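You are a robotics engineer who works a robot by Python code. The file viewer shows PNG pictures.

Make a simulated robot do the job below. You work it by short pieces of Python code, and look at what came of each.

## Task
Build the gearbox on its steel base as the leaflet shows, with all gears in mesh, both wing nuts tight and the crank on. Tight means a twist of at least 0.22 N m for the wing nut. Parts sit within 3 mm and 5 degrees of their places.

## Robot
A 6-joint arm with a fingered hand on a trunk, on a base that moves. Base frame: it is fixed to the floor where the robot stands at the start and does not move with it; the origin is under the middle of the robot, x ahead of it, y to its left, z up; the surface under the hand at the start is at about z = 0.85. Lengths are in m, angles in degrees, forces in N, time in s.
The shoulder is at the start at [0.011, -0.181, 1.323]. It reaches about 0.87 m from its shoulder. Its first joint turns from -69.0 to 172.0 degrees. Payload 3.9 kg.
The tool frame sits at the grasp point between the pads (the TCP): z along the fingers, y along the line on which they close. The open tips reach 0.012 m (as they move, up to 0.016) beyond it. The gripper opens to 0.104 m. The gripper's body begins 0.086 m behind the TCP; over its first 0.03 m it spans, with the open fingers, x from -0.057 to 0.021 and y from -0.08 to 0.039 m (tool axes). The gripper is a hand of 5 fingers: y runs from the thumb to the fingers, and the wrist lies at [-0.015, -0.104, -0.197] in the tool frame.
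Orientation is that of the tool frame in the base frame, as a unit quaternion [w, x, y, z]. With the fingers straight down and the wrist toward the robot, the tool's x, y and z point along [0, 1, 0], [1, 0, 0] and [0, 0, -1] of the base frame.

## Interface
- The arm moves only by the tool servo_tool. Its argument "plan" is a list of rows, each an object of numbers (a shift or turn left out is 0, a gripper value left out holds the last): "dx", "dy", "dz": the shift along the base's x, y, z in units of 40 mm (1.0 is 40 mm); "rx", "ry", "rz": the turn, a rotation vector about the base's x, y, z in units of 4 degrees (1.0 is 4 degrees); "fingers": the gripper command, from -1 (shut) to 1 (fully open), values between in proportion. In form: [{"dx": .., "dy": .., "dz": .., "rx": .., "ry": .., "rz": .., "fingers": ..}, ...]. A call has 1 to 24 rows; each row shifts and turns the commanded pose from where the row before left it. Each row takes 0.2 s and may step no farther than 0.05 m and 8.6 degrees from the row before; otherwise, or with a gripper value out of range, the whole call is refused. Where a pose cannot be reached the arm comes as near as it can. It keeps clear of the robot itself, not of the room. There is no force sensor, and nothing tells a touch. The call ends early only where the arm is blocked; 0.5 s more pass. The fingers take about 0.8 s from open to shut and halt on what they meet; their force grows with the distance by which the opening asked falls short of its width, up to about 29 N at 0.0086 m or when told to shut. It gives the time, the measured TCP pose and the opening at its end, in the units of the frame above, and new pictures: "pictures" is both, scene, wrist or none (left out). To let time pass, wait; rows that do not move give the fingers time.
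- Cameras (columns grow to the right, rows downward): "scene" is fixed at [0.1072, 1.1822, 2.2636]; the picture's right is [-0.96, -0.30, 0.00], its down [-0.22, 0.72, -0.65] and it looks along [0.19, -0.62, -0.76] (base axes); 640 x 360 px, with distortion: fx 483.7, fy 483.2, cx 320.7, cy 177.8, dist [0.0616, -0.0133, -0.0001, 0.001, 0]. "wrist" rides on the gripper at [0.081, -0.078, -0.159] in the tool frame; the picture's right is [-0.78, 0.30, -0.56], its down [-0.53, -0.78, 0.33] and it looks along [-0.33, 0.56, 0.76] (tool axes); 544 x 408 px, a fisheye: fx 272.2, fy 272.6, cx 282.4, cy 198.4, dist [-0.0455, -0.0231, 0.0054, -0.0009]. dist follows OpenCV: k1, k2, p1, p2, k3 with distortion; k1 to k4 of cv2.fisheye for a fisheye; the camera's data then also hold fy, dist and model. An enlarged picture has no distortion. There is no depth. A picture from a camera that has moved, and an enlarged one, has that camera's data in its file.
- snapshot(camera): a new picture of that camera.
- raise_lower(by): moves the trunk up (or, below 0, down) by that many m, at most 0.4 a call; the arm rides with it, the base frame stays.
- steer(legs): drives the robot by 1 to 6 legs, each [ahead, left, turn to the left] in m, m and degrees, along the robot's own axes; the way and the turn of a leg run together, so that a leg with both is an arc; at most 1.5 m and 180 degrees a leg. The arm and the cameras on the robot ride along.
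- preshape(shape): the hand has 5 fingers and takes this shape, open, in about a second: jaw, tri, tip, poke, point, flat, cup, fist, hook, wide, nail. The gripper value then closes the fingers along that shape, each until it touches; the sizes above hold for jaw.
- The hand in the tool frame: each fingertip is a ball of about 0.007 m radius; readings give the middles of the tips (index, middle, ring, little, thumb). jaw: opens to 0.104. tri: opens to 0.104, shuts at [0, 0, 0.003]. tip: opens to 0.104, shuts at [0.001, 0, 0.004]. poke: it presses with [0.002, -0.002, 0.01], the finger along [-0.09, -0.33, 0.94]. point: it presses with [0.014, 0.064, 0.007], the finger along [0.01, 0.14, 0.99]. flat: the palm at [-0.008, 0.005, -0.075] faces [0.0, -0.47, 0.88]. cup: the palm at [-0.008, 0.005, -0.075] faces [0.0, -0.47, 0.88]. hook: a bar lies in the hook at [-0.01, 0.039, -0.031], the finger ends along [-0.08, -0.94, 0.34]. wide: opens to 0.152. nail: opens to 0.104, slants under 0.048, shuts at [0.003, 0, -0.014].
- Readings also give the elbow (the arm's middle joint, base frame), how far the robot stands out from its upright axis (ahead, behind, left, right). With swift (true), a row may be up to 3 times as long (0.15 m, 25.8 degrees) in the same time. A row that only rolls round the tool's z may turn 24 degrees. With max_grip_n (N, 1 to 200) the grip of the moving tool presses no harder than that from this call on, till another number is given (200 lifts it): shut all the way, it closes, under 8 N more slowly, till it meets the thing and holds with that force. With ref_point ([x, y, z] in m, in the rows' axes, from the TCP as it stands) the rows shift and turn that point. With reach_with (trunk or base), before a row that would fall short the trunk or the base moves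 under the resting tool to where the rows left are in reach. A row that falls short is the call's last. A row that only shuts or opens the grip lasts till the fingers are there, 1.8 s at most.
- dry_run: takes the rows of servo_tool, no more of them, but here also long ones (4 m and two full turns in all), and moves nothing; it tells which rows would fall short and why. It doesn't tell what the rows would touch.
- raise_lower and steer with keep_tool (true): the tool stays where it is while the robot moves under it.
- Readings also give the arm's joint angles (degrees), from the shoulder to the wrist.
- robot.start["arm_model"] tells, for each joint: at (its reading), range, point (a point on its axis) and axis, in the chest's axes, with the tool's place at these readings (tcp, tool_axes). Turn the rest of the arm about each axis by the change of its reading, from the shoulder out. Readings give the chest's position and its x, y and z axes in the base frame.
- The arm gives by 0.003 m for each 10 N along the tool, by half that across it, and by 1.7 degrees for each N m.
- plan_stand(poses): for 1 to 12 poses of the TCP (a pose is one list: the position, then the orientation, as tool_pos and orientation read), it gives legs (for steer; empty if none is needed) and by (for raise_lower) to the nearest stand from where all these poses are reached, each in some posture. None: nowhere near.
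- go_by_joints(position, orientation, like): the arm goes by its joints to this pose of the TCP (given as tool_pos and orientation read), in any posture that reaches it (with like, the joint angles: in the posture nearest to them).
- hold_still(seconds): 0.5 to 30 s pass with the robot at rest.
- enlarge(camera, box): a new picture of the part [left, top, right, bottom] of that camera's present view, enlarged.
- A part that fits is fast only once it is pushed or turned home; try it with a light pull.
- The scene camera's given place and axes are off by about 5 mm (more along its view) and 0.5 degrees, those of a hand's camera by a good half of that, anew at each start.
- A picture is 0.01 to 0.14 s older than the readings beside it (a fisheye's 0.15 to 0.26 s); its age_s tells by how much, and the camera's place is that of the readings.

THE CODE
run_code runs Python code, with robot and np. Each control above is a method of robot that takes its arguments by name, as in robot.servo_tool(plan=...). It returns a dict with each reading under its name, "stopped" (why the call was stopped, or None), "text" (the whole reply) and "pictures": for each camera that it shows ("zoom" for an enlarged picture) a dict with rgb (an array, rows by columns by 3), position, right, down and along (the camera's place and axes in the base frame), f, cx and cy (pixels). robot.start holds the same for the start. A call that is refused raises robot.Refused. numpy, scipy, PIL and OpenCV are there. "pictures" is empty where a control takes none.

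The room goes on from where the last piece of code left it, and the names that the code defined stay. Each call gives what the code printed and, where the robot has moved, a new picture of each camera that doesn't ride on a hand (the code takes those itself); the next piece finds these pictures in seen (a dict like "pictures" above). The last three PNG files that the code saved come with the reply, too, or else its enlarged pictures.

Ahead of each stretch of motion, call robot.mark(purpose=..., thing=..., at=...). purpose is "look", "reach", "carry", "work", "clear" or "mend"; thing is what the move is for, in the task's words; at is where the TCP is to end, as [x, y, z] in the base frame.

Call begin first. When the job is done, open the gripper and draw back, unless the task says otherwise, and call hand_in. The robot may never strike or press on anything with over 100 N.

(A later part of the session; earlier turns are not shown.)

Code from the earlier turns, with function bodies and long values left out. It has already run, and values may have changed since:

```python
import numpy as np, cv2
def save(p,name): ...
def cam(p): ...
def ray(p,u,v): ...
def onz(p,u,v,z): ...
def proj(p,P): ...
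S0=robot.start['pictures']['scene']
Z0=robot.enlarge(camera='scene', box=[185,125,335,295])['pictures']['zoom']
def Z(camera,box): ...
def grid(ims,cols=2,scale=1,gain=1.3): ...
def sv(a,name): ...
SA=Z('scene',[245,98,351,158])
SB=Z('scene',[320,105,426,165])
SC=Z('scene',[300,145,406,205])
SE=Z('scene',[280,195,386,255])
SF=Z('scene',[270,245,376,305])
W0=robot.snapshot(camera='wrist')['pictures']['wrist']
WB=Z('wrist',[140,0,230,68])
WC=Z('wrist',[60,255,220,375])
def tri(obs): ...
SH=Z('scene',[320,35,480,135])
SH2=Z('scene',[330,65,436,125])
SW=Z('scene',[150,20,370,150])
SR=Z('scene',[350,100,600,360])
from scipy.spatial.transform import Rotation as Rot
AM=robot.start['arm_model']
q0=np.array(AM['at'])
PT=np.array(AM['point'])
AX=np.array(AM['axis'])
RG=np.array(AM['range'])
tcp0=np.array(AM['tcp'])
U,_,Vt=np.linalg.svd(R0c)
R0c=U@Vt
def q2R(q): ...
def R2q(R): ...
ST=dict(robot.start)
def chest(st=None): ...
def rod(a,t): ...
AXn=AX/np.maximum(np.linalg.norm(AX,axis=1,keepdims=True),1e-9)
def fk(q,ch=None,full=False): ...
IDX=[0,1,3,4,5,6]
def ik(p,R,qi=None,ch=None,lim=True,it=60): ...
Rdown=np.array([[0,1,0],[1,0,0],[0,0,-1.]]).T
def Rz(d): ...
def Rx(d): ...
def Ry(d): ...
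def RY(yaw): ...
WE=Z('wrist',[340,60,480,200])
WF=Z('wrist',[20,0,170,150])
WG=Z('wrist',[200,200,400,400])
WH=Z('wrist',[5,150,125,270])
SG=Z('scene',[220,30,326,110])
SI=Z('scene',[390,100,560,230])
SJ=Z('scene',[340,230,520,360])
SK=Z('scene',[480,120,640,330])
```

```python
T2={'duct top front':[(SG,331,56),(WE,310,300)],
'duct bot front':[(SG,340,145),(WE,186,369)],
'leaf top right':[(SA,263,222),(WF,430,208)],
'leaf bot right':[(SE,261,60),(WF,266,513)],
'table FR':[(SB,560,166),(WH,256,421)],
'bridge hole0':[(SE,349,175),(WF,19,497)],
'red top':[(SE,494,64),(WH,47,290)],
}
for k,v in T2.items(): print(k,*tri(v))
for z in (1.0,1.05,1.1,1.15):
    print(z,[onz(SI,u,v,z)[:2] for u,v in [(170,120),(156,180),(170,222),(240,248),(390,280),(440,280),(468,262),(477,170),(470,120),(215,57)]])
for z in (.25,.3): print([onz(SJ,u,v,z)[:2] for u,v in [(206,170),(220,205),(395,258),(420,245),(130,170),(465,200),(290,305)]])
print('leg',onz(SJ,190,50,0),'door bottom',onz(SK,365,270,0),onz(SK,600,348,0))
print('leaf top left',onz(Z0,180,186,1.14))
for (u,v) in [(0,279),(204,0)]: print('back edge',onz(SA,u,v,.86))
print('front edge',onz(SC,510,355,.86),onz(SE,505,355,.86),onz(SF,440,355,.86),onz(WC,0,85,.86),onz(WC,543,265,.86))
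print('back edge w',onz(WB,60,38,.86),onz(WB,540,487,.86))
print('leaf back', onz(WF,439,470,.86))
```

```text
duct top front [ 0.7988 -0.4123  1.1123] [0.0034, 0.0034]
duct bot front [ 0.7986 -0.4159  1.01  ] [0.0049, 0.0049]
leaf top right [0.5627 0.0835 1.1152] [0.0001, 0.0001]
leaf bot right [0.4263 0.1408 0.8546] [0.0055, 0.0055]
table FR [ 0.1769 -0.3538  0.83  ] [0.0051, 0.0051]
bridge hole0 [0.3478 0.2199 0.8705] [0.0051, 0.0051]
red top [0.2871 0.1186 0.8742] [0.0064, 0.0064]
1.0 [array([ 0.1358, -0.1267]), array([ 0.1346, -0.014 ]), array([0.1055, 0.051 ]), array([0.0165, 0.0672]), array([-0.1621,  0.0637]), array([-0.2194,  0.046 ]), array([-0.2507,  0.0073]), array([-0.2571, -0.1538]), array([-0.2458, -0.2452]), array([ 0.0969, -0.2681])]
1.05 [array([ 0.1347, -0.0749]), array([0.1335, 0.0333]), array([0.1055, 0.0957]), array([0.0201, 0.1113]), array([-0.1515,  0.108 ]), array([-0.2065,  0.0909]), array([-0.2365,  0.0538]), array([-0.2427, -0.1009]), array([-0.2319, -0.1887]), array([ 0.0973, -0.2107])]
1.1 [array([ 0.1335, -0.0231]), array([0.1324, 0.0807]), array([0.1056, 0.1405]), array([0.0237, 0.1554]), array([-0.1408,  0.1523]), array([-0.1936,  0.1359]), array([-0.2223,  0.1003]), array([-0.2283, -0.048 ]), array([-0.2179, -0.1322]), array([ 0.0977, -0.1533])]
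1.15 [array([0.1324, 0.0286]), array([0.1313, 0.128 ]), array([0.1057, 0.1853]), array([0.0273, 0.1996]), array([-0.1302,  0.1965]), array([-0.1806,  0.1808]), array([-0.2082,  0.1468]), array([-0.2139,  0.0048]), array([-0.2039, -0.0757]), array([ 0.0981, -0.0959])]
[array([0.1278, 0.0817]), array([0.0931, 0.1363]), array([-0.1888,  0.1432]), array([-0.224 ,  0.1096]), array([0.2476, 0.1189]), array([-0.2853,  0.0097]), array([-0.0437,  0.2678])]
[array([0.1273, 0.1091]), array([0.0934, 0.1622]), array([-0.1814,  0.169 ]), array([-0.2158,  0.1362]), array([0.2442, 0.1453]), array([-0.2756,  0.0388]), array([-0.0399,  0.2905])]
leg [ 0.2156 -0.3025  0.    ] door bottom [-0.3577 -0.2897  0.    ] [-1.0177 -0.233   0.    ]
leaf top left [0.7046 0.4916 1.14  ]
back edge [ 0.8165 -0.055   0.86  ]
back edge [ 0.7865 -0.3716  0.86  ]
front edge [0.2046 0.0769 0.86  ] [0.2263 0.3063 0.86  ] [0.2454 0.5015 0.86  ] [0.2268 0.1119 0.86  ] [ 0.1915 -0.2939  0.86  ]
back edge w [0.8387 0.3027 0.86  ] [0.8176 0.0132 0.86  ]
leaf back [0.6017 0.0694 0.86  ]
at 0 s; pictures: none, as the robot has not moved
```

```python
import time
def chest_at(x,y,h,dz):
    R=Rz(h); return R@np.array([-0.0302,-0.0023,0])+np.array([x,y,1.3228+dz]), R
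ra=np.radians(-4.8); ex=np.array([np.cos(ra),np.sin(ra),0]); ey=np.array([-np.sin(ra),np.cos(ra),0])
DUCT=np.array([0.7988,-0.414,0])
LT0=np.array([0.563,0.0835,1.115]); LT1=np.array([0.712,0.475,1.115]); LB0=np.array([0.428,0.141,.858]); LK0=np.array([0.603,0.07,.858])
LPTS=[]
for s in np.linspace(0,1,22):
    for t in np.linspace(0,1,16):
        LPTS.append(LB0+(LT0-LB0)*t+(LT1-LT0)*s); LPTS.append(LK0+(LT0-LK0)*t+(LT1-LT0)*s)
LPTS=np.array(LPTS)
from scipy.spatial import cKDTree
LTREE=cKDTree(LPTS)
def spheres(q,ch):
    p,R,pts,axs=fk(q,ch,True)
    w=pts[5]; w5=w-axs[5]*0.062
    S=[];r=[];nm=[]
    def seg(a,b,rad,n,name):
        for t in np.linspace(0,1,n): S.append(a+(b-a)*t); r.append(rad); nm.append(name)
    seg(pts[1],pts[3],.06,5,'upper'); seg(pts[3],pts[3],.07,1,'elbow'); seg(pts[4],w5,.05,5,'fore'); seg(w5-axs[5]*.01,w+axs[5]*.015,.05,3,'wrist')
    seg(w,p+R@np.array([-.015,-.05,-.125]),.047,3,'flange')
    seg(p+R@np.array([.081,-.078,-.159]),p+R@np.array([.075,-.09,-.18]),.025,2,'cam')
    for x in (-.04,.005): seg(p+R@np.array([x,-.02,-.105]),p+R@np.array([x,.035,-.06]),.02,3,'hand')
    return np.array(S),np.array(r),nm
def clear(q,ch):
    S,r,nm=spheres(q,ch)
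    d={}
    d['wall']=(S-DUCT)@ey-r
    dx=-((S-DUCT)@ex); dz=np.maximum(np.maximum(1.01-S[:,2],S[:,2]-1.112),0)
    d['duct']=np.minimum(np.hypot(np.maximum(dx,0),dz),dx+.05)-r
    d['leaf']=LTREE.query(S)[0]-r
    arm=np.array([n in('upper','elbow','fore','wrist') for n in nm])
    d['table']=np.where(arm,S[:,2]-r-0.92,1)
    k=min(d,key=lambda k:d[k].min())
    return round(float(d[k].min()),3),k+':'+nm[int(d[k].argmin())]
def trunk_gap(x,y,h):
    cs=np.array([[.134,.085],[.11,.14],[.06,.16],[-.17,.16],[-.22,.11],[-.23,.05]]); cs=np.r_[cs,cs*[1,-1]]
    P=(Rz(h)[:2,:2]@cs.T).T+[x,y]
    return float((0.2+0.085*P[:,1]-P[:,0]).min())
def marg(q): return float(np.minimum(q-RG[:,0],RG[:,1]-q)[IDX].min())
print(clear(q0,chest()),trunk_gap(0,0,0))
def yawrange(p,ch,flip=True,ys=range(-120,200,10),y0=20):
    out={}
    for sg in (1,-1):
        q=np.array([20,30,0,90,30,-70,0.]) if flip else np.array([20,30,0,90,-150,70,-180.])
        for y in (range(y0,200,10) if sg>0 else range(y0,-170,-10)):
            q,e=ik(np.array(p),RY(y),q,ch,lim=False,it=25)
            if e>1e-3 or q[3]<8: break
            c=clear(q,ch)
            if marg(q)>3 and c[0]>0.01: out[y]=(q.copy(),c)
    return out
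def rng(o):
    k=sorted(o); s=''
    for i,y in enumerate(k):
        if i==0 or k[i-1]!=y-10: s+=f' {y}'
        if i==len(k)-1 or k[i+1]!=y+10: s+=f'..{y}'
    return s
TG={'yel':[.40,-.27,.92],'blue':[.40,-.10,.88],'green':[.31,-.26,.88],'short':[.325,-.17,.87],'red':[.285,.115,.88],'crank':[.25,-.1,.87],'nut1':[.27,-.03,.87],'sl':[.484,0,.89],'bridge':[.355,.35,.875],'pin1':[.598,-.025,.94],'pin3':[.627,-.11,.89],'pin6':[.68,-.277,.94],'tall':[.8,.12,.87],'nut2':[.79,.18,.87]}
t=time.time()
for st in [(0.03,0.12,20,0),(0.02,0.12,45,0),(0.02,0.12,45,-.12),(0.02,0.1,65,0),(0.02,0.1,65,-.12),(0.02,0.0,85,0),(0.02,0.0,85,-.12)]:
    ch=chest_at(*st); print(st,round(trunk_gap(*st[:3]),3))
    print('   ','; '.join(k+rng(yawrange(p,ch)) for k,p in TG.items()))
print(time.time()-t)
```

```text
(0.003, 'wall:elbow') 0.058774999999999994
(0.03, 0.12, 20, 0) 0.021
    yel; blue -50..0; green; short; red 80..100; crank -100..-10; nut1 0..0 140..140; sl 30..120; bridge; pin1 0..110; pin3 -130..-130 -50..110; pin6 -100..10; tall; nut2
(0.02, 0.12, 45, 0) 0.012
    yel; blue; green; short; red 130..160; crank -90..-60; nut1 -80..-70 -30..-30; sl; bridge 90..130; pin1; pin3; pin6; tall; nut2
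(0.02, 0.12, 45, -0.12) 0.012
    yel; blue; green; short; red; crank; nut1; sl; bridge; pin1; pin3; pin6; tall; nut2
(0.02, 0.1, 65, 0) 0.017
    yel; blue; green; short; red; crank; nut1 -80..-60; sl; bridge 40..50 110..160; pin1; pin3; pin6; tall 30..50; nut2
(0.02, 0.1, 65, -0.12) 0.017
    yel; blue; green; short; red; crank; nut1; sl; bridge; pin1; pin3; pin6; tall; nut2
(0.02, 0.0, 85, 0) 0.019
    yel; blue; green; short; red 50..50; crank; nut1; sl; bridge -20..-10 70..190; pin1; pin3; pin6; tall; nut2 40..70
(0.02, 0.0, 85, -0.12) 0.019
    yel; blue; green; short; red; crank; nut1; sl; bridge 100..120; pin1; pin3; pin6; tall; nut2
7.491525888442993
at 0 s; pictures: none, as the robot has not moved
```

```python
for st in [(0.03,0.12,20,0),(0.02,0.12,45,0),(0.02,0.25,0,0)]:
    ch=chest_at(*st); print(st)
    for k in ('yel','green','short','red','pin1','pin6'):
        for y in (-40,0,40):
            s=''
            for qi in ([20,30,0,90,30,-70,0.],[20,30,0,90,-150,70,-180.]):
                q,e=ik(np.array(TG[k]),RY(y),qi,ch,lim=False)
                s+=f'{np.round(q).astype(int)} {e:.3f} {clear(q,ch)} | '
            print('  ',k,y,s)
```

```text
(0.03, 0.12, 20, 0)
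   yel -40 [-55  65   0 137  21 -68 103] 0.213 (-0.076, 'wall:elbow') | [ -62  120    0  123 -140   41  -42] 0.179 (0.043, 'wall:elbow') | 
   yel 0 [-48 105   0 123 184   9 -67] 0.287 (-0.018, 'wall:elbow') | [ -45  100    0  115 -155   20  -85] 0.194 (-0.031, 'wall:elbow') | 
   yel 40 [ -48  100    0   89  206  -14 -123] 0.156 (-0.032, 'wall:elbow') | [ -56  100    0   85 -164  -21 -112] 0.102 (-0.031, 'wall:elbow') | 
   green -40 [-77  70   0 129 -19 -63 138] 0.066 (-0.088, 'wall:elbow') | [ -78  117    0  133 -178   70   -8] 0.076 (0.034, 'wall:elbow') | 
   green 0 [-85  66   0 121 -28 -12  96] 0.242 (-0.092, 'wall:elbow') | [ -91  110    0  148 -256   60   -1] 0.395 (0.002, 'wall:elbow') | 
   green 40 [ -73   82    0  101  261  -17 -199] 0.109 (-0.075, 'wall:elbow') | [ -68   79    0  100 -101  -12 -198] 0.106 (-0.077, 'wall:elbow') | 
   short -40 [-48  25   0 132 -20 -76  84] 0.000 (0.025, 'wall:elbow') | [ -48   73    0  135 -171   81  -63] 0.000 (-0.071, 'wall:elbow') | 
   short 0 [-78  76   0 124 -44 -43 130] 0.053 (-0.084, 'wall:elbow') | [ -71  103    0  137 -200   59  -46] 0.057 (-0.02, 'wall:elbow') | 
   short 40 [-77  70   0 115 -14  -8  62] 0.115 (-0.088, 'wall:elbow') | [ -65   81    0  139 -262    8  -34] 0.249 (-0.073, 'wall:elbow') | 
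   red -40 [-48 -74   0 114 -96 -26  65] 0.000 (0.068, 'table:wrist') | [ -57  -76    0  136 -228   24 -165] 0.000 (0.105, 'table:wrist') | 
   red 0 [-43 -72   0 131 -25 -36 -38] 0.000 (0.102, 'table:wrist') | [ -44  -27    0  140 -199   56 -180] 0.000 (0.098, 'table:fore') | 
   red 40 [-34 -44   0 138  -5 -72 -55] 0.000 (0.1, 'table:wrist') | [ -34    9    0  136 -163   66 -194] 0.000 (0.046, 'table:elbow') | 
   pin1 -40 [ 18   2   0  95 -29 -92  53] 0.000 (-0.01, 'leaf:cam') | [  18   24    0  102 -188  100 -126] 0.000 (-0.01, 'leaf:cam') | 
   pin1 0 [ 11  14   0 106   1 -82  22] 0.000 (0.021, 'leaf:cam') | [  11   38    0  101 -156   76 -154] 0.000 (0.021, 'leaf:cam') | 
   pin1 40 [ 11  30   0 105  39 -77 -11] 0.000 (0.057, 'table:elbow') | [  12   43    0   86 -123   65 -205] 0.000 (0.066, 'leaf:hand') | 
   pin6 -40 [ 20  39   0  73   8 -73  52] 0.000 (0.054, 'wall:hand') | [  21   53    0   66 -157   69 -135] 0.000 (0.039, 'wall:elbow') | 
   pin6 0 [ 14  50   0  76  42 -58  11] 0.000 (0.038, 'wall:wrist') | [  17   58    0   55 -119   50 -192] 0.000 (-0.018, 'wall:wrist') | 
   pin6 40 [ 32  50   0  52  69 -71 -52] 0.000 (-0.021, 'wall:wrist') | [  39   52    0   22 -104   68 -260] 0.000 (-0.057, 'wall:wrist') | 
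(0.02, 0.12, 45, 0)
   yel -40 [-107   68    0  149   -8  -14  103] 0.576 (-0.008, 'wall:elbow') | [-102  129    0  150 -211   84   39] 0.364 (0.116, 'table:wrist') | 
   yel 0 [ -77   83    0  124  273  -16 -180] 0.468 (0.05, 'wall:elbow') | [ -85   94    0  161 -262   39   12] 0.638 (0.096, 'wall:elbow') | 
   yel 40 [ -65   69    0  108  324   -6 -259] 0.305 (0.012, 'table:wrist') | [ -78   85    0  149 -271   25   -8] 0.531 (0.059, 'wall:elbow') | 
   green -40 [-117   82    0  124  -35  -71  199] 0.051 (0.034, 'wall:elbow') | [-102   98    0  133 -192   80   13] 0.044 (0.071, 'wall:hand') | 
   green 0 [-100   42    0  132  -13   -8   66] 0.345 (-0.044, 'wall:elbow') | [-128  111    0  130 -226  100    2] 0.064 (0.039, 'wall:wrist') | 
   green 40 [-112   89    0  107  271  -60 -193] 0.176 (0.025, 'wall:wrist') | [ -90   78    0  152 -274   26  -19] 0.471 (0.027, 'wall:elbow') | 
   short -40 [-87  52   0 133 -23 -74 149] 0.000 (-0.035, 'wall:elbow') | [ -87  101    0  136 -174   83    2] 0.000 (0.096, 'table:wrist') | 
   short 0 [-118   92    0  121  -52  -77  178] 0.031 (0.066, 'wall:wrist') | [-111  115    0  138 -211   96   -5] 0.049 (0.085, 'table:wrist') | 
   short 40 [-86  42   0 116 -41  -8  79] 0.168 (-0.041, 'wall:elbow') | [-103   92    0  148 -266   52  -25] 0.341 (0.078, 'wall:elbow') | 
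   red -40 [-37 -48   0 123 -73 -63  73] 0.000 (0.066, 'table:wrist') | [ -39  -28    0  144 -234   84 -119] 0.000 (0.086, 'table:elbow') | 
   red 0 [-46 -48   0 134 -43 -43  19] 0.000 (0.093, 'table:wrist') | [ -46    1    0  148 -206   76 -133] 0.000 (0.083, 'table:elbow') | 
   red 40 [-47 -24   0 144  -6 -58 -16] 0.000 (0.101, 'leaf:hand') | [ -47   39    0  145 -178   61 -138] 0.000 (0.024, 'wall:elbow') | 
   pin1 -40 [-20  56   0 117  16 -97 106] 0.000 (-0.01, 'leaf:cam') | [ -19   80    0  106 -141   84  -72] 0.000 (-0.01, 'leaf:cam') | 
   pin1 0 [-53  91   0 126  30 -47 103] 0.165 (0.031, 'leaf:flange') | [ -52  114    0  109 -129   30  -77] 0.132 (0.011, 'leaf:wrist') | 
   pin1 40 [-40  87   0 122  77 -19  15] 0.245 (-0.012, 'leaf:hand') | [ -40   91    0   95  -94   15 -172] 0.128 (-0.012, 'leaf:hand') | 
   pin6 -40 [-35  75   0 117  62 -66  90] 0.401 (-0.005, 'leaf:cam') | [ -28   82    0   75 -123   50  -98] 0.157 (0.079, 'wall:elbow') | 
   pin6 0 [-50  90   0 116  86 -12  34] 0.488 (0.029, 'leaf:hand') | [ -65   85    0   54  -58    8 -177] 0.104 (0.009, 'wall:wrist') | 
   pin6 40 [ -78   99    0   37  214  -51 -100] 0.027 (-0.001, 'wall:wrist') | [ -69   83    0   49   20   41 -285] 0.039 (-0.032, 'wall:wrist') | 
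(0.02, 0.25, 0, 0)
   yel -40 [-20  60   0 107  22 -60  67] 0.000 (0.037, 'wall:hand') | [ -18   77    0   93 -137   49 -120] 0.000 (0.026, 'wall:elbow') | 
   yel 0 [-46  91   0 102  51 -11  41] 0.029 (0.02, 'wall:elbow') | [ -29   79    0   79  -77   25 -206] 0.000 (-0.03, 'wall:wrist') | 
   yel 40 [ -7  69   0  84 100 -58 -57] 0.000 (-0.037, 'wall:wrist') | [  -1   62    0   58  -76   65 -262] 0.000 (-0.071, 'wall:wrist') | 
   green -40 [-51  74   0 112   7 -43 100] 0.049 (0.025, 'wall:elbow') | [ -47   96    0  105 -153   35  -77] 0.037 (0.023, 'wall:elbow') | 
   green 0 [ -49   97    0   88  202    0 -106] 0.058 (0.016, 'wall:fore') | [ -50   97    0   89 -161    0 -102] 0.045 (0.018, 'wall:fore') | 
   green 40 [ -51  100    0   84  172  -31 -105] 0.003 (-0.027, 'wall:wrist') | [ -54   85    0   79  -14   34 -295] 0.000 (-0.037, 'wall:wrist') | 
   short -40 [-31  41   0 119   0 -66  69] 0.000 (0.057, 'table:wrist') | [ -30   72    0  115 -158   59  -97] 0.000 (0.031, 'wall:elbow') | 
   short 0 [-55  78   0 111  -6 -20  84] 0.001 (0.021, 'wall:elbow') | [ -52  102    0  111 -177   21  -80] 0.001 (0.031, 'wall:elbow') | 
   short 40 [-48  96   0 107 129 -11 -63] 0.000 (0.023, 'wall:elbow') | [ -36   71    0   87  -59   34 -260] 0.000 (0.02, 'wall:wrist') | 
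   red -40 [-33 -54   0 123 -56 -43  20] 0.000 (0.093, 'table:wrist') | [ -34  -22    0  139 -213   69 -156] 0.000 (0.063, 'table:elbow') | 
   red 0 [-30 -38   0 135 -15 -64 -29] 0.000 (0.093, 'table:elbow') | [ -30   13    0  137 -174   69 -170] 0.000 (0.041, 'table:elbow') | 
   red 40 [-24 -10   0 137  17 -86 -44] 0.000 (0.025, 'table:elbow') | [ -24   30    0  125 -137   63 -206] 0.000 (0.06, 'table:elbow') | 
   pin1 -40 [ 29  -2   0  78 -26 -79  39] 0.000 (-0.01, 'leaf:cam') | [  29   14    0   86 -188   85 -145] 0.000 (-0.01, 'leaf:cam') | 
   pin1 0 [ 27   7   0  87   7 -76   0] 0.000 (0.021, 'leaf:cam') | [  27   24    0   79 -155   71 -185] 0.000 (0.021, 'leaf:cam') | 
   pin1 40 [ 34  16   0  78  39 -84 -40] 0.000 (0.066, 'leaf:hand') | [  35   26    0   59 -129   75 -236] 0.000 (0.066, 'leaf:hand') | 
   pin6 -40 [ 60  20   0  21  -3 -49  25] 0.027 (0.074, 'wall:hand') | [  59   31    0   21 -171   49 -169] 0.029 (0.08, 'wall:wrist') | 
   pin6 0 [ 62  26   0  21  30 -55 -33] 0.050 (0.069, 'wall:wrist') | [  74   34    0  -13 -136   40 -242] 0.058 (0.058, 'wall:wrist') | 
   pin6 40 [ 62  28   0  27  46 -85 -77] 0.139 (0.062, 'wall:wrist') | [  70   34    0   -6 -131   76 -282] 0.168 (0.052, 'wall:wrist') |
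at 0 s; pictures: none, as the robot has not moved
```

```python
KK=[np.array([[0,-a[2],a[1]],[a[2],0,-a[0]],[-a[1],a[0],0]]) for a in AXn]
def bfk(Q,cp,cR):
    N=len(Q);R=cR.copy();t=cp.copy();pts=np.zeros((N,7,3));axs=np.zeros((N,7,3))
    for i in range(7):
        pts[:,i]=R@PT[i]+t; axs[:,i]=R@AXn[i]
        if i==2: continue
        a=np.radians(Q[:,i]-q0[i])[:,None,None]
        Ri=np.eye(3)+np.sin(a)*KK[i]+(1-np.cos(a))*(KK[i]@KK[i])
        t=t+np.einsum('nij,nj->ni',R,PT[i]-Ri@PT[i]); R=R@Ri
    return R@tcp0+t,R@R0c,pts,axs
def bik(P,RR,cp,cR,Q,it=22):
    Q=Q.copy()
    for _ in range(it):
        p,R,pts,axs=bfk(Q,cp,cR)
        e=np.c_[P-p,0.25*Rot.from_matrix(RR@R.transpose(0,2,1)).as_rotvec()]
        J=np.concatenate([np.cross(axs[:,IDX],p[:,None]-pts[:,IDX]),0.25*axs[:,IDX]],2)
        dq=np.linalg.solve(J@J.transpose(0,2,1)+1e-4*np.eye(6),(J@e[:,:,None]))[:,:,0]
        dq*=np.minimum(1,0.4/np.maximum(np.abs(dq).max(1,keepdims=True),1e-9))
        Q[:,IDX]+=np.degrees(dq); Q=np.clip(Q,RG[:,0]-[0,0,0,0,60,0,100],RG[:,1]+[0,0,0,0,60,0,100])
    return Q,np.linalg.norm(e,axis=1)
def bclear(Q,cp,cR,hand=False):
    p,R,pts,axs=bfk(Q,cp,cR); w=pts[:,5]; w5=w-axs[:,5]*.062
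    S=[];r=[]
    def seg(a,b,rad,n):
        for t in np.linspace(0,1,n): S.append(a+(b-a)*t); r.append(rad)
    seg(pts[:,1],pts[:,3],.06,3); seg(pts[:,3],pts[:,3],.07,1); seg(pts[:,4],w5,.05,5); seg(w5-axs[:,5]*.01,w+axs[:,5]*.015,.05,2)
    na=len(S)
    S.append(p+R@np.array([.081,-.078,-.159])); r.append(.025)
    S=np.stack(S,1);r=np.array(r)
    dw=((S-DUCT)@ey-r).min(1)
    dx=-((S-DUCT)@ex); dz=np.maximum(np.maximum(1.01-S[...,2],S[...,2]-1.112),0)
    dd=(np.minimum(np.hypot(np.maximum(dx,0),dz),dx+.05)-r).min(1)
    dl=(LTREE.query(S.reshape(-1,3),distance_upper_bound=.2)[0].reshape(S.shape[:2])-r).min(1)
    over=S[:,:na,0]+r[:na]>0.2+0.085*S[:,:na,1]
    dt=np.where(over,S[:,:na,2]-r[:na]-.90,1).min(1)
    # own trunk plate
    L=np.einsum('nij,nki->nkj',cR,S[:,2:]-cp[:,None]); 
    db=np.linalg.norm(np.stack([np.maximum(L[...,0]-.165,0),np.maximum(np.abs(L[...,1])-.16,0),np.maximum(L[...,2]+.23,0)],-1),axis=-1)-r[2:]+.02
    return np.min([dw,dd,dl,dt,db.min(1)],0)
def feas(stands,p,yaws,flip=True):
    N=len(stands);M=len(yaws)
    chs=[chest_at(*s) for s in stands]
    cp=np.repeat(np.array([c[0] for c in chs]),M,0); cR=np.repeat(np.array([c[1] for c in chs]),M,0)
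    RR=np.tile(np.array([RY(y) for y in yaws]),(N,1,1)); P=np.tile(np.array(p,float),(N*M,1))
    rel=np.tile(yaws,N)-np.repeat([s[2] for s in stands],M)
    Q=np.tile([10,20,0,90,15,-80,0.] if flip else [10,20,0,90,-165,80,-180.],(N*M,1)); Q[:,6]-=rel; Q[:,4]+=25*np.sin(np.radians(rel))
    Q,e=bik(P,RR,cp,cR,Q)
    if not flip:
        Q[:,4]=(Q[:,4]+180)%360-180; Q[:,6]=(Q[:,6]+180)%360-180
    m=np.minimum(Q-RG[:,0],RG[:,1]-Q)[:,IDX].min(1)
    c=bclear(Q,cp,cR)
    ok=(e<1e-3)&(m>3)&(Q[:,3]>18)&(c>0.012)&(np.abs(Q[:,5])>20)
    return ok.reshape(N,M),Q.reshape(N,M,7),c.reshape(N,M)
stands=[(x,y,h,dz) for x in (-.1,-.05,0,.035,.06) for y in (0,.05,.1,.15,.2,.25,.3) for h in (-20,-10,0,10,20,30) for dz in (0,-.08,-.16) if trunk_gap(x,y,h)>0.012]
yaws=np.arange(-90,91,15)
t=time.time();FE={}
for k,p in TG.items():
    if k in('bridge',): continue
    FE[k]=feas(stands,p,yaws)[0]
print(len(stands),time.time()-t)
def rs(ok,yaws):
    s=''
    for i,y in enumerate(yaws):
        if ok[i] and (i==0 or not ok[i-1]): s+=f' {y}'
        if ok[i] and (i==len(yaws)-1 or not ok[i+1]): s+=f'..{y}'
    return s
sc=sum(np.minimum(FE[k].sum(1),3)+3*FE[k].any(1) for k in FE)+FE['pin6'].sum(1)*.3
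for i in np.argsort(-sc)[:10]: print(stands[i],'; '.join(k+rs(FE[k][i],yaws) for k in FE))
for k in ('tall','nut2','pin6','green','yel'):
    print(k)
    for i in np.argsort(-FE[k].sum(1))[:4]: print('  ',stands[i],rs(FE[k][i],yaws))
```

```text
507 18.45884418487549
(0.035, 0.2, 0, 0) yel -90..-45; blue -15..90; green -90..-60; short -90..-15 90..90; red; crank -15..15; nut1 30..90; sl 45..90; pin1 30..90; pin3 -45..60; pin6 -45..-15; tall; nut2
(0.06, 0.25, 0, 0) yel -90..-60; blue -60..90; green -90..-75; short -90..-30 75..90; red; crank -60..-30; nut1 0..30 75..90; sl 15..90; pin1 0..90; pin3 -45..60; pin6 -60..-15; tall; nut2
(0.06, 0.2, 0, 0) yel -90..-60; blue -15..90; green -90..-75; short -90..-15; red; crank -15..0; nut1 30..90; sl 45..90; pin1 30..90; pin3 -15..75; pin6 -75..15; tall; nut2
(0, 0.3, 0, 0) yel -90..0; blue -90..90; green -90..-60; short -90..-15 45..90; red 45..90; crank -90..-30 75..90; nut1 -45..30 60..90; sl -15..90; pin1 0..60; pin3 -45..15; pin6; tall; nut2
(-0.05, 0.25, 10, 0) yel -90..-45; blue -90..90; green -90..-75; short -90..-30 60..90; red 45..90; crank -90..-30 90..90; nut1 -30..30 75..90; sl -30..90; pin1 0..60; pin3 -45..15; pin6; tall; nut2
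(0.035, 0.3, 0, 0) yel -90..-45; blue -90..90; green -90..-75; short -90..-45 45..90; red 45..90; crank -90..-45 90..90; nut1 -45..0 75..90; sl -15..90; pin1 0..75; pin3 -45..30; pin6; tall; nut2
(-0.05, 0.3, 0, -0.08) yel -90..0; blue -90..-90 -45..90; green -90..-75; short -90..-45 45..90; red 45..90; crank -75..-45 90..90; nut1 -45..-15 75..90; sl -15..90; pin1 0..45; pin3 -45..0; pin6; tall; nut2
(0.06, 0.3, -10, 0) yel -90..0; blue -45..90; green -90..-30; short -90..90; red 75..75; crank -90..-15 60..90; nut1 -15..90; sl 15..90; pin1 0..75; pin3 -45..30; pin6; tall; nut2
(0.06, 0.3, 0, 0) yel -90..-60; blue -90..90; green -90..-90; short -90..-60 60..90; red 60..90; crank -90..-45; nut1 -45..-15 90..90; sl -15..90; pin1 0..90; pin3 -45..45; pin6; tall; nut2
(-0.05, 0.3, 10, 0) yel -90..-45; blue -90..90; green -90..-90; short -90..-45 45..90; red 15..90; crank -90..-45; nut1 -90..-15 75..90; sl -45..90; pin1 0..60; pin3 -45..0; pin6; tall; nut2
tall
   (-0.1, 0, -20, 0) 
   (-0.1, 0, -20, -0.08) 
   (-0.1, 0, -20, -0.16) 
   (-0.1, 0, -10, 0) 
nut2
   (-0.1, 0, -20, 0) 
   (-0.1, 0, -20, -0.08) 
   (-0.1, 0, -20, -0.16) 
   (-0.1, 0, -10, 0) 
pin6
   (0.035, 0.2, 10, -0.08)  -90..15
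   (0.035, 0.2, 20, -0.08)  -90..15
   (0.035, 0.2, 20, 0)  -90..15
   (0.035, 0.15, 20, -0.16)  -90..15
green
   (0.06, 0.3, -20, 0)  -90..0
   (0.06, 0.3, -20, -0.08)  -90..0
   (-0.1, 0.2, -10, -0.08)  -90..0
   (-0.1, 0.25, -10, 0)  -90..0
yel
   (0.06, 0.3, -20, 0)  -90..0
   (0.06, 0.25, -10, 0)  -90..0
   (-0.1, 0.2, -10, -0.08)  -90..0
   (-0.1, 0.2, 0, 0)  -90..0
at 0 s; pictures: none, as the robot has not moved
```

```python
def RT(yaw,ty=0,tx=0): return Rz(yaw)@Rdown@Ry(ty)@Rx(tx)
print(RT(90,25)@[-0.015,-0.104,-0.197], RT(0,0,-20)@[-0.015,-0.104,-0.197])
def feas2(stands,p,oris,flip=True,cm=0.025):
    N=len(stands);M=len(oris)
    chs=[chest_at(*s) for s in stands]
    cp=np.repeat(np.array([c[0] for c in chs]),M,0); cR=np.repeat(np.array([c[1] for c in chs]),M,0)
    RR=np.tile(np.array([RT(*o) for o in oris]),(N,1,1)); P=np.tile(np.array(p,float),(N*M,1))
    rel=np.tile([o[0] for o in oris],N)-np.repeat([s[2] for s in stands],M)
    Q=np.tile([10,20,0,90,15,-80,0.] if flip else [10,20,0,90,-165,80,-180.],(N*M,1)); Q[:,6]-=rel; Q[:,4]+=25*np.sin(np.radians(rel))
    Q,e=bik(P,RR,cp,cR,Q)
    m=np.minimum(Q-RG[:,0],RG[:,1]-Q)[:,IDX].min(1)
    c=bclear(Q,cp,cR)
    ok=(e<1e-3)&(m>3)&(Q[:,3]>18)&(c>cm)&(np.abs(Q[:,5])>20)
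    return ok.reshape(N,M),Q.reshape(N,M,7),c.reshape(N,M)
st2=[(x,y,h,dz) for x in (0,.02,.04) for y in (0,.05,.1,.15,.2) for h in (0,10,20,30,45,60,75,90) for dz in (0,-.08,-.16,-.24) if trunk_gap(x,y,h)>0.012]
yw=np.arange(30,121,15)
for k in ('tall','nut2'):
  for ty in (0,-15,-30):
    ok,Q,c=feas2(st2,TG[k],[(y,ty) for y in yw],cm=.015)
    print(k,ty)
    for h in (0,10,20,30,45,60,75,90):
        ii=[i for i in np.argsort(-(ok*np.minimum(c,.05)).sum(1)) if st2[i][2]==h and ok[i].any()][:1]
        for i in ii: print('  ',st2[i],rs(ok[i],yw),np.round(Q[i][ok[i]][0]),c[i][ok[i]].max().round(3))
```

```text
[ 0.0969 -0.104   0.1722] [-0.1651 -0.015   0.1495]
tall 0
   (0.02, 0.15, 60, -0.08)  30..60 [-35.  87.   0.  80.  66. -22.  41.] 0.039
   (0, 0, 75, 0)  30..60 [ -6.  61.   0.  60.  49. -36.  29.] 0.038
   (0, 0.05, 90, 0)  60..60 [-34.  62.   0.  19. -15.  46.  92.] 0.02
tall -15
   (0.02, 0.15, 45, -0.16)  75..75 [ 35.  49.   0.  68.  59. -74. -52.] 0.016
   (0, 0.15, 60, -0.08)  60..90 [-13.  75.   0.  73.  77. -34. -20.] 0.036
   (0, 0, 75, 0)  60..90 [ -9.  63.   0.  62.  60. -31. -10.] 0.038
   (0, 0, 90, 0)  75..90 [-52.  69.   0.  46.  10.  24.  64.] 0.042
tall -30
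   (0.02, 0.05, 30, -0.16)  105..105 [  69.   17.    0.   26.   46.  -72. -105.] 0.029
   (0.02, 0.2, 45, -0.16)  90..105 [ 16.  63.   0.  77.  80. -58. -71.] 0.031
   (0, 0.2, 60, -0.08)  90..105 [ -32.   89.    0.   60.  155.  -30. -111.] 0.046
   (0, 0, 75, 0)  90..105 [-16.  68.   0.  63.  95. -21. -66.] 0.044
   (0, 0, 90, 0)  105..105 [-41.  63.   0.  34.   3.  42.  30.] 0.032
nut2 0
   (0.02, 0.15, 60, -0.16)  60..60 [ -3.  81.   0.  76.  93. -49. -18.] 0.025
   (0.02, 0.2, 75, 0)  60..60 [-41.  81.   0.  48. 160. -33. -72.] 0.036
   (0, 0.05, 90, 0)  60..60 [-36.  66.   0.  30. -18.  37.  99.] 0.036
nut2 -15
   (0.02, 0.15, 60, -0.16)  90..90 [ -3.  82.   0.  74. 105. -51. -59.] 0.026
   (0.02, 0.05, 75, 0)  75..90 [-17.  68.   0.  68.  80. -27. -30.] 0.028
nut2 -30
   (0.02, 0.2, 60, -0.08)  105..120 [ -20.   83.    0.   66.  137.  -38. -109.] 0.031
   (0.02, 0.05, 75, 0)  105..120 [ -17.   71.    0.   61.  123.  -29. -100.] 0.048
   (0, 0, 90, 0)  105..105 [-34.  64.   0.  37.  -7.  36.  37.] 0.047
at 0 s; pictures: none, as the robot has not moved
```

```python
TG.update({'pin2':[.613,-.07,.97],'pin4':[.643,-.162,.89],'pin5':[.662,-.218,.90],'pin6hi':[.68,-.277,.98]})
st3=[(x,y,h,dz) for x in (-.04,-.01,.02,.05) for y in (.15,.18,.21,.24,.27,.3) for h in (-5,0,5,10,15,20) for dz in (0.03,0,-.05,-.1) if trunk_gap(x,y,h)>0.015]
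yw=np.arange(-90,91,15); F3={}
for k in ('yel','blue','short','red','green','sl','crank','nut1','pin1','pin2','pin3','pin4','pin5','pin6'):
    F3[k]=feas2(st3,TG[k],[(y,) for y in yw],cm=.02)[0]
i0=list(yw).index(0)
sc=sum(F3[k].any(1)*2+np.minimum(F3[k].sum(1),4)*.2 for k in F3)+sum(F3[k][:,i0:i0+2].sum(1)*1. for k in('pin2','pin3','pin4','pin5'))
for i in np.argsort(-sc)[:10]: print(st3[i],'; '.join(k+rs(F3[k][i],yw) for k in F3))
```

```text
(0.02, 0.24, 10, 0.03) yel -90..-75; blue -90..90; short -90..-30 75..90; red 75..90; green -90..-90; sl -15..90; crank -90..-30; nut1 -15..30 90..90; pin1 0..90; pin2 -30..90; pin3 -45..45; pin4 -75..30; pin5 -60..0; pin6 -30..-30
(0.05, 0.21, 0, 0.03) yel -90..-45; blue -15..90; short -90..0 90..90; red; green -90..-45; sl 45..90; crank -15..15; nut1 30..90; pin1 30..90; pin2 0..90; pin3 -15..60; pin4 -75..45; pin5 -60..15; pin6 -45..-15
(0.02, 0.18, 5, 0.03) yel -90..-45; blue -15..90; short -75..-15; red; green -90..-60; sl 45..90; crank -15..15; nut1 30..90; pin1 30..90; pin2 0..90; pin3 -45..60; pin4 -75..45; pin5 -60..15; pin6 -45..-15
(0.05, 0.24, 0, 0) yel -90..-45; blue -45..90; short -90..-30 90..90; red; green -90..-75; sl 15..90; crank -45..-15; nut1 0..45 75..90; pin1 15..90; pin2 -15..90; pin3 -30..60; pin4 -90..30; pin5 -75..15; pin6 -45..-15
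(0.05, 0.21, 0, 0) yel -90..-45; blue -30..90; short -90..-15; red; green -90..-75; sl 45..90; crank -15..0; nut1 30..90; pin1 30..90; pin2 0..90; pin3 -15..60; pin4 -90..45; pin5 -75..15; pin6 -60..0
(0.05, 0.21, 5, 0.03) yel -90..-60; blue -30..90; short -90..-15; red; green -90..-75; sl 15..90; crank -30..0; nut1 15..90; pin1 15..90; pin2 -15..90; pin3 -45..60; pin4 -90..45; pin5 -75..30; pin6 -60..0
(0.05, 0.18, 5, 0.03) yel -90..-60; blue -15..90; short -75..-15; red; green -90..-75; sl 45..90; crank 0..15; nut1 30..90; pin1 30..90; pin2 0..90; pin3 -15..75; pin4 -90..60; pin5 -75..30; pin6 -75..0
(0.05, 0.24, 5, 0.03) yel -90..-60; blue -60..90; short -90..-15 60..60 90..90; red; green -90..-75; sl 0..90; crank -45..-30; nut1 0..90; pin1 0..90; pin2 -30..90; pin3 -45..60; pin4 -90..30; pin5 -75..15; pin6 -60..-15
(0.02, 0.18, 5, 0) yel -90..-60; blue -15..90; short -90..-30; red; green -90..-75; sl 45..90; crank -15..0; nut1 30..90; pin1 15..90; pin2 -15..90; pin3 -45..60; pin4 -90..45; pin5 -75..30; pin6 -60..0
(0.02, 0.21, 5, 0) yel -90..-60; blue -45..90; short -90..-30; red; green -90..-75; sl 15..90; crank -30..-15; nut1 15..45 90..90; pin1 0..90; pin2 -15..90; pin3 -30..60; pin4 -75..45; pin5 -60..15; pin6 -45..-15
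at 0 s; pictures: none, as the robot has not moved
```

```python
def simj(qa,qb,ch,n=41):
    P=[];cl=[]
    for t in np.linspace(0,1,n):
        q=qa+(qb-qa)*t; p,R=fk(q,ch); P.append(p)
        tips=np.array([p+R@np.array(v) for v in ([0,.065,0],[-.045,.065,0],[0,-.065,0])])
        cl.append((min(clear(q,ch)[0],LTREE.query(tips)[0].min()-.01),clear(q,ch)[1]))
    P=np.array(P);a,b=P[0],P[-1];u=(b-a)/np.linalg.norm(b-a)
    s=np.clip((P-a)@u,0,np.linalg.norm(b-a)); dev=np.linalg.norm(P-a-s[:,None]*u,axis=1)
    return dev.max().round(3),(min(a[2],b[2])-P[:,2].min()).round(3),min(cl),P
ch=chest_at(0.015,0.22,3,0)
print(clear(q0,ch),fk(q0,ch)[0])
res=[]
for p in ([.40,-.2,1.02],[.45,-.2,1.05],[.45,-.2,1.1],[.5,-.2,1.1],[.5,-.15,1.15],[.42,-.24,1.02],[.5,-.2,1.0]):
  for yaw in (-60,-40,-20):
    for tx in (0,-20,-40):
        q,e=ik(np.array(p),RT(yaw,0,tx),[0,30,0,100,10,-60,50.],ch)
        if e<1e-3:
            d=simj(q0,q,ch); res.append((d[0],p,yaw,tx,np.round(q),d[1],d[2]))
for r_ in sorted(res,key=lambda r:r[0])[:30]: print(r_)
```

```text
(0.04, 'table:elbow') [0.4079 0.093  1.0699]
(np.float64(0.165), [0.5, -0.2, 1.0], -20, -40, array([-18.,  41.,   0., 106., -36., -34.,  82.]), np.float64(0.0), (0.038, 'table:elbow'))
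(np.float64(0.173), [0.42, -0.24, 1.02], -40, -40, array([-31.,  50.,   0., 118., -39., -63.,  97.]), np.float64(0.0), (0.038, 'table:elbow'))
(np.float64(0.196), [0.4, -0.2, 1.02], -40, -40, array([-30.,  38.,   0., 123., -45., -63.,  86.]), np.float64(0.0), (0.033, 'table:elbow'))
(np.float64(0.238), [0.4, -0.2, 1.02], -40, -20, array([-32.,  62.,   0., 132.,  -9., -77.,  90.]), np.float64(0.0), (0.021, 'wall:elbow'))
(np.float64(0.24), [0.5, -0.2, 1.0], -40, -40, array([ -7.,  23.,   0., 105., -45., -52.,  71.]), np.float64(0.0), (0.027, 'table:elbow'))
(np.float64(0.254), [0.45, -0.2, 1.05], -40, -40, array([-16.,  33.,   0., 121., -38., -63.,  71.]), np.float64(0.0), (0.034, 'table:elbow'))
(np.float64(0.261), [0.42, -0.24, 1.02], -60, -40, array([-12.,  25.,   0., 113., -49., -75.,  77.]), np.float64(0.0), (0.028, 'table:elbow'))
(np.float64(0.263), [0.4, -0.2, 1.02], -60, -40, array([-13.,  16.,   0., 117., -56., -74.,  73.]), np.float64(0.0), (0.016, 'table:elbow'))
(np.float64(0.278), [0.5, -0.2, 1.0], -20, -20, array([-10.,  46.,   0., 114.,   4., -56.,  51.]), np.float64(0.0), (0.04, 'table:elbow'))
(np.float64(0.279), [0.5, -0.2, 1.0], -60, -40, array([  4.,  12.,   0.,  96., -60., -68.,  73.]), np.float64(0.0), (0.013, 'table:elbow'))
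(np.float64(0.291), [0.45, -0.2, 1.1], -40, -40, array([-14.,  39.,   0., 128., -31., -72.,  68.]), np.float64(0.0), (0.038, 'table:elbow'))
(np.float64(0.3), [0.45, -0.2, 1.05], -60, -40, array([ -2.,  15.,   0., 113., -54., -75.,  65.]), np.float64(0.0), (0.013, 'table:elbow'))
(np.float64(0.309), [0.5, -0.15, 1.15], -20, -40, array([ -8.,  47.,   0., 131., -12., -62.,  59.]), np.float64(0.0), (0.04, 'table:elbow'))
(np.float64(0.313), [0.5, -0.2, 1.1], -40, -40, array([ -1.,  29.,   0., 119., -31., -67.,  57.]), np.float64(0.0), (0.037, 'table:elbow'))
(np.float64(0.322), [0.5, -0.2, 1.0], -40, -20, array([  1.,  28.,   0., 111., -15., -73.,  52.]), np.float64(0.0), (0.037, 'table:elbow'))
(np.float64(0.323), [0.42, -0.24, 1.02], -60, -20, array([ -7.,  36.,   0., 119., -18., -92.,  71.]), np.float64(0.0), (0.039, 'table:elbow'))
(np.float64(0.327), [0.45, -0.2, 1.05], -40, -20, array([ -9.,  42.,   0., 126.,  -7., -83.,  63.]), np.float64(0.0), (0.04, 'table:elbow'))
(np.float64(0.334), [0.4, -0.2, 1.02], -60, -20, array([ -7.,  25.,   0., 124., -28., -94.,  64.]), np.float64(0.0), (0.03, 'table:elbow'))
(np.float64(0.334), [0.45, -0.2, 1.1], -60, -40, array([  3.,  16.,   0., 118., -51., -81.,  56.]), np.float64(0.0), (0.018, 'table:elbow'))
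(np.float64(0.336), [0.5, -0.2, 1.1], -60, -40, array([ 11.,  13.,   0., 108., -52., -77.,  56.]), np.float64(0.0), (0.024, 'table:elbow'))
(np.float64(0.342), [0.5, -0.2, 1.0], -60, -20, array([ 11.,  16.,   0., 102., -33., -84.,  59.]), np.float64(0.0), (0.028, 'table:elbow'))
(np.float64(0.347), [0.45, -0.2, 1.1], -40, -20, array([ -6.,  52.,   0., 131.,   2., -89.,  67.]), np.float64(0.0), (0.04, 'table:elbow'))
(np.float64(0.347), [0.42, -0.24, 1.02], -60, 0, array([ -4.,  53.,   0., 120.,  18., -99.,  80.]), np.float64(0.0), (0.04, 'table:elbow'))
(np.float64(0.359), [0.5, -0.15, 1.15], -60, -40, array([ 18.,   2.,   0., 112., -60., -80.,  44.]), np.float64(0.0), (0.029, 'table:elbow'))
(np.float64(0.363), [0.5, -0.15, 1.15], -40, -40, array([  9.,  13.,   0., 125., -36., -74.,  38.]), np.float64(0.0), (0.022, 'table:elbow'))
(np.float64(0.364), [0.4, -0.2, 1.02], -60, 0, array([  -4.,   44.,    0.,  126.,   10., -107.,   76.]), np.float64(0.0), (0.04, 'table:elbow'))
(np.float64(0.364), [0.45, -0.2, 1.05], -60, -20, array([  6.,  22.,   0., 117., -29., -95.,  56.]), np.float64(0.0), (0.032, 'table:elbow'))
(np.float64(0.364), [0.5, -0.2, 1.0], -20, 0, array([  6.,  44.,   0., 109.,  26., -80.,  35.]), np.float64(0.0), (0.04, 'table:elbow'))
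(np.float64(0.371), [0.45, -0.2, 1.05], -40, 0, array([  2.,  51.,   0., 123.,  22., -96.,  62.]), np.float64(0.0), (0.04, 'table:elbow'))
(np.float64(0.377), [0.5, -0.2, 1.1], -40, -20, array([ 10.,  34.,   0., 120.,  -6., -89.,  48.]), np.float64(0.0), (0.04, 'table:elbow'))
at 0 s; pictures: none, as the robot has not moved
```

```python
VIEWS=[]
def upd(r):
    global ST
    for k in ('tool_pos','orientation','width','shape','fingertips','joint angles','elbow','robot x, y, heading','chest position','chest axes','time','trunk travel left (down, up)'):
        if k in r: ST[k]=r[k]
    return r
def pose(): return np.array(ST['tool_pos'],float), q2R(ST['orientation'])
def zoom_at(full,camera,P,half=46):
    u,v=proj(full,P)[0]
    H,W=full['rgb'].shape[:2]
    hx=half; hy=half if camera=='wrist' else half*9/16
    if not(0<=u<W and 0<=v<H): return None
    b=[max(0,u-hx),max(0,v-hy),min(W,u+hx),min(H,v+hy)]
    return Z(camera,[int(round(x)) for x in b])
OBJ={'blue':[.40,-.10,.875],'short':[.325,-.17,.865],'green':[.31,-.262,.87],'yel':[.405,-.27,.89],'tall':[.80,.145,.87],'nut1':[.27,-.03,.865],'crank':[.25,-.1,.87],'red':[.285,.115,.87],'sl1':[.484,0,.88],'sl2':[.407,.008,.88],'p12':[.605,-.048,.895],'p34':[.635,-.137,.895],'p56':[.672,-.247,.895],'label':[.575,-.075,.87],'br':[.347,.25,.87]}
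def sweep(keys=None,tag='',half=46):
    full=robot.snapshot(camera='wrist')['pictures']['wrist']
    V={'full':full,'pose':pose(),'st':dict(ST),'tag':tag,'z':{}}
    for k in (keys or OBJ):
        P=np.array(OBJ[k]); d=P-full['position']; 
        if d@full['along']/np.linalg.norm(d)<0.45: continue
        try: z=zoom_at(full,'wrist',P,half)
        except robot.Refused as e: z=None
        if z is not None: V['z'][k]=z
    VIEWS.append(V); return V
V=sweep(tag='start'); print({k:round(z['f']) for k,z in V['z'].items()})
SZ={k:zoom_at(S0,'scene',np.array(P),53) for k,P in OBJ.items()}
ch=chest_at(0.015,0.21,4,0)
q,e=ik(np.array([.42,-.22,1.03]),RT(-35,0,-42),[0,30,0,100,10,-60,50.],ch); print(np.round(q),e)
d=simj(q0,q,ch); print(d[:3]); print(d[3][::5])
print(min(LTREE.query(fk(q0+(q-q0)*t,ch)[0])[0] for t in np.linspace(0,1,30)))
robot.mark(purpose='reach',thing='yellow pinion shaft',at=[0.405,-0.27,0.92])
r=upd(robot.steer(legs=[[0.008,0.21,4.0]])); print(r['text'])
```

```text
{'blue': 1174, 'short': 991, 'green': 936, 'yel': 1320, 'tall': 853, 'nut1': 287, 'crank': 536, 'red': 127, 'sl1': 1022, 'sl2': 862, 'p12': 1267, 'p34': 1450, 'p56': 1499, 'label': 1357}
[-35.  52.   0. 121. -43. -62. 100.] 5.607288976762227e-08
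(np.float64(0.16), np.float64(0.0), (0.038, 'table:elbow'))
[[ 0.41    0.0899  1.0699]
 [ 0.4198  0.1511  1.0825]
 [ 0.4157  0.1912  1.1273]
 [ 0.4183  0.184   1.185 ]
 [ 0.4377  0.1275  1.2218]
 [ 0.4632  0.0414  1.2141]
 [ 0.4754 -0.0506  1.1652]
 [ 0.4622 -0.1372  1.0966]
 [ 0.42   -0.22    1.03  ]]
0.11034342686124438
time: 2.2
tool_pos: [0.3971, 0.0876, 1.066]
orientation: [0.001, 0.682, 0.731, 0.0]
width: 0.1033
shape: jaw
fingertips: [[0.0052, 0.058, 0.0025], [-0.0113, 0.0583, 0.0036], [-0.0277, 0.0588, -0.0002], [-0.0427, 0.0567, -0.0189], [0.0007, -0.0583, 0.0026]]
joint angles: [15.9, 18.1, 0.0, 136.8, -161.7, 113.5, -165.8]
elbow: [0.1452, -0.0649, 1.0298]
trunk travel left (down, up): [-0.425, 0.032]
robot x, y, heading: [0.002, 0.2081, 4.0]
stands out: [0.463, 0.287, 0.284, 0.348]
chest position: [-0.0269, 0.2055, 1.3224]
chest axes: [[0.9977, 0.0684, -0.0039], [-0.0684, 0.9977, 0.001], [0.004, -0.0007, 1.0]]
at 2 s; pictures: scene, 076_zoom.png, 077_zoom.png, 078_zoom.png
```

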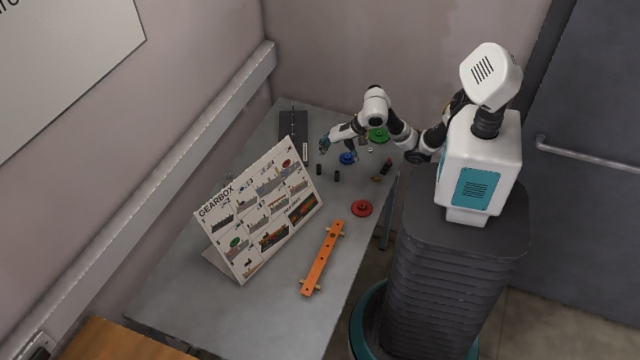

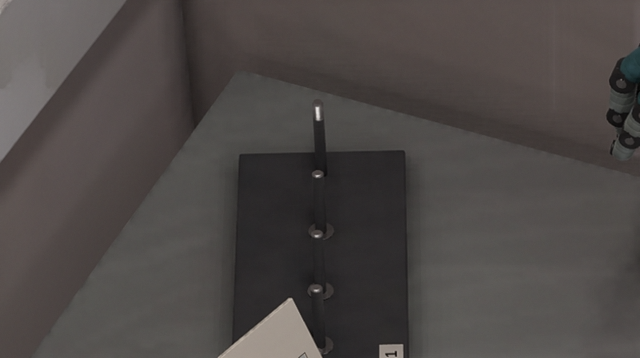

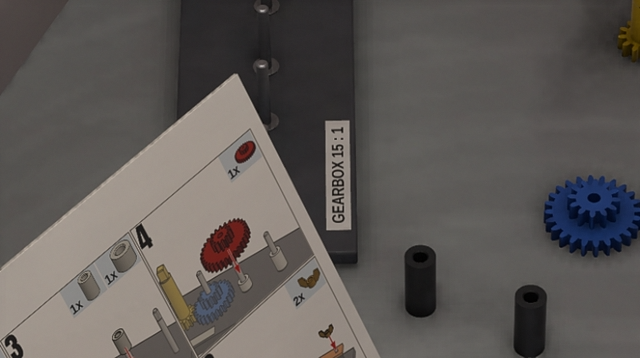

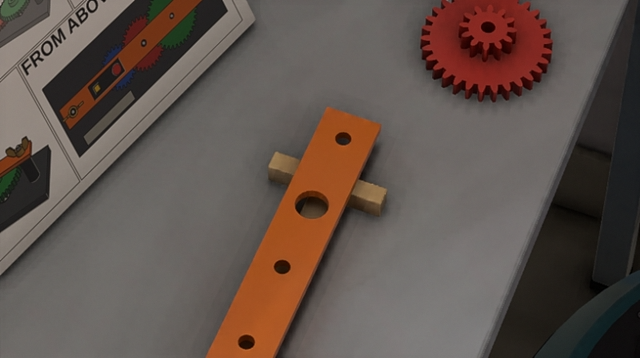

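```python
def zoom_at(full,camera,P,size=0.05):
    # size: half-size in m at the point
    P=np.array(P,float)
    H,W=full['rgb'].shape[:2]
    r_=np.array(full['right']);d_=np.array(full['down'])
    v=P-full['position'];v/=np.linalg.norm(v)
    a=r_-v*(r_@v);a/=np.linalg.norm(a);b=np.cross(v,a)
    uv=proj(full,[P+size*(a*np.cos(t)+b*np.sin(t)) for t in np.linspace(0,6.28,12)])
    c=proj(full,P)[0]
    if not(0<=c[0]<W and 0<=c[1]<H): return None
    bx=[max(0,uv[:,0].min()),max(0,uv[:,1].min()),min(W,uv[:,0].max()),min(H,uv[:,1].max())]
    return Z(camera,[int(round(x)) for x in bx])
SIZE={'blue':.042,'short':.025,'green':.055,'yel':.055,'tall':.055,'nut1':.03,'crank':.045,'red':.05,'sl1':.035,'sl2':.035,'p12':.055,'p34':.055,'p56':.06,'label':.06,'br':.055}
def sweep(keys=None,tag=''):
    full=robot.snapshot(camera='wrist')['pictures']['wrist']
    V={'full':full,'pose':pose(),'st':dict(ST),'tag':tag,'z':{}}
    for k in (OBJ if keys is None else keys):
        P=np.array(OBJ[k]); d=P-full['position']
        if d@full['along']/np.linalg.norm(d)<0.55: continue
        try: z=zoom_at(full,'wrist',P,SIZE.get(k,.05))
        except robot.Refused as e: z=None
        if z is not None: V['z'][k]=z
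    VIEWS.append(V); return V
V=sweep(tag='standA'); print({k:round(z['f']) for k,z in V['z'].items()})
ch=chest()
q,e=ik(np.array([.42,-.21,1.03]),RT(-35,0,-42),[0,30,0,100,10,-60,50.],ch); print(np.round(q),e)
d=simj(np.array(ST['joint angles']),q,ch); print(d[:3])
sv(grid([V['full']],1,1.5),'a.png')
if d[0]<0.19 and d[2][0]>0.03:
    r=upd(robot.go_by_joints(position=[.42,-.21,1.03],orientation=R2q(RT(-35,0,-42)),like=[float(x) for x in q])); print(r['text'])
    V=sweep(tag='flip'); print({k:round(z['f']) for k,z in V['z'].items()})
    sv(grid([V['full']],1,1.5),'b.png')
```

```text
{'blue': 2029, 'short': 2029, 'green': 1519, 'yel': 1528, 'tall': 2029, 'nut1': 1932, 'crank': 1921, 'red': 943, 'sl1': 2029, 'sl2': 2029, 'p12': 2029, 'p34': 2029, 'p56': 2029, 'label': 2029, 'br': 837}
[-29.  43.   0. 120. -43. -59.  90.] 7.998596206537055e-06
(np.float64(0.186), np.float64(0.0), (0.035, 'table:elbow'))
time: 9.2
tool_pos: [0.4204, -0.211, 1.031]
orientation: [0.318, 0.827, 0.432, 0.167]
width: 0.1034
shape: jaw
fingertips: [[0.0052, 0.058, 0.0025], [-0.0113, 0.0583, 0.0036], [-0.0277, 0.0588, -0.0002], [-0.0427, 0.0567, -0.0189], [0.0007, -0.0583, 0.0026]]
joint angles: [-27.8, 41.5, 0.0, 121.0, -43.7, -58.6, 87.6]
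elbow: [-0.0495, -0.1946, 1.0915]
trunk travel left (down, up): [-0.425, 0.032]
robot x, y, heading: [0.002, 0.2079, 4.0]
stands out: [0.44, 0.287, 0.284, 0.509]
chest position: [-0.0283, 0.202, 1.3223]
chest axes: [[0.9977, 0.0683, -0.0027], [-0.0682, 0.9977, 0.0033], [0.0029, -0.0031, 1.0]]
{'yel': 968, 'p12': 127, 'p34': 1016, 'p56': 1584, 'label': 237}
at 9 s; pictures: scene, a.png, b.png
```

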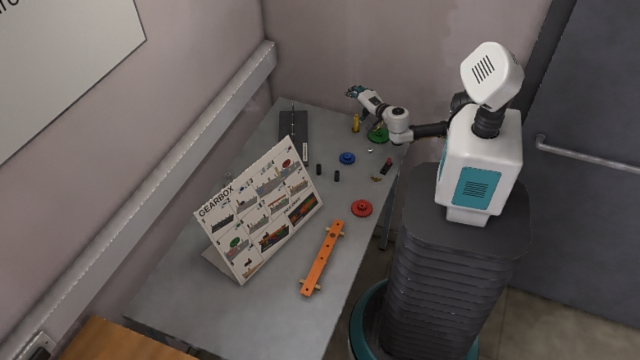

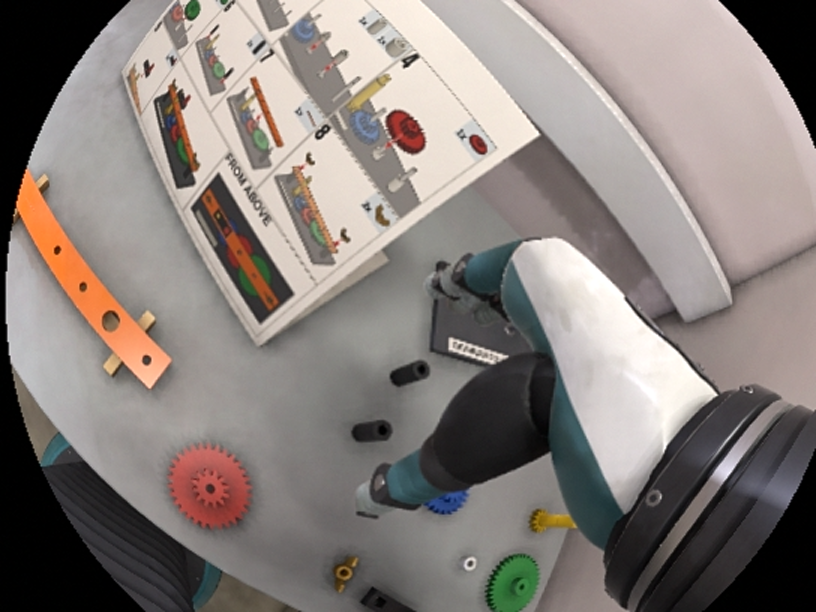

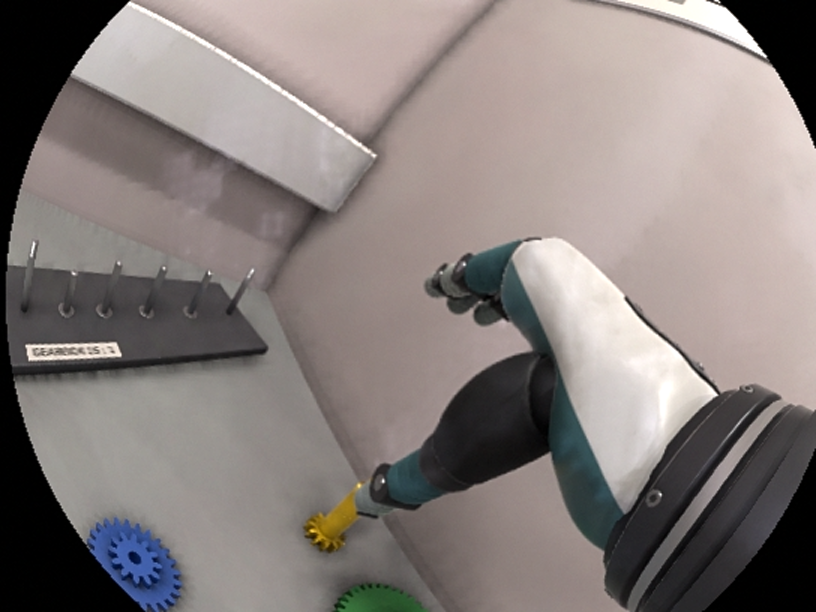

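```python
V=VIEWS[2];full=V['full']
for k,b in {'blue':[58,340,125,405],'yel':[195,312,262,378],'p1':[10,152,50,215],'p23':[30,165,95,222],'p45':[85,168,150,222],'p6':[135,170,200,245],'label':[14,215,90,255]}.items(): V['z'][k]=Z('wrist',b)
sv(grid([V['z'][k] for k in ('blue','yel','p1','p23','p45','p6')],3,gain=1.1),'a.png')
sv(grid([VIEWS[1]['z'][k] for k in ('blue','yel','short','green','red','sl1','sl2','nut1','crank')],3,0.8,gain=1.1),'b.png')
sv(grid([VIEWS[0]['z'][k] for k in ('blue','p12','p34','p56','label','sl1')],3,gain=1.1),'c.png')
```

```text
at 9 s; pictures: a.png, b.png, c.png
```

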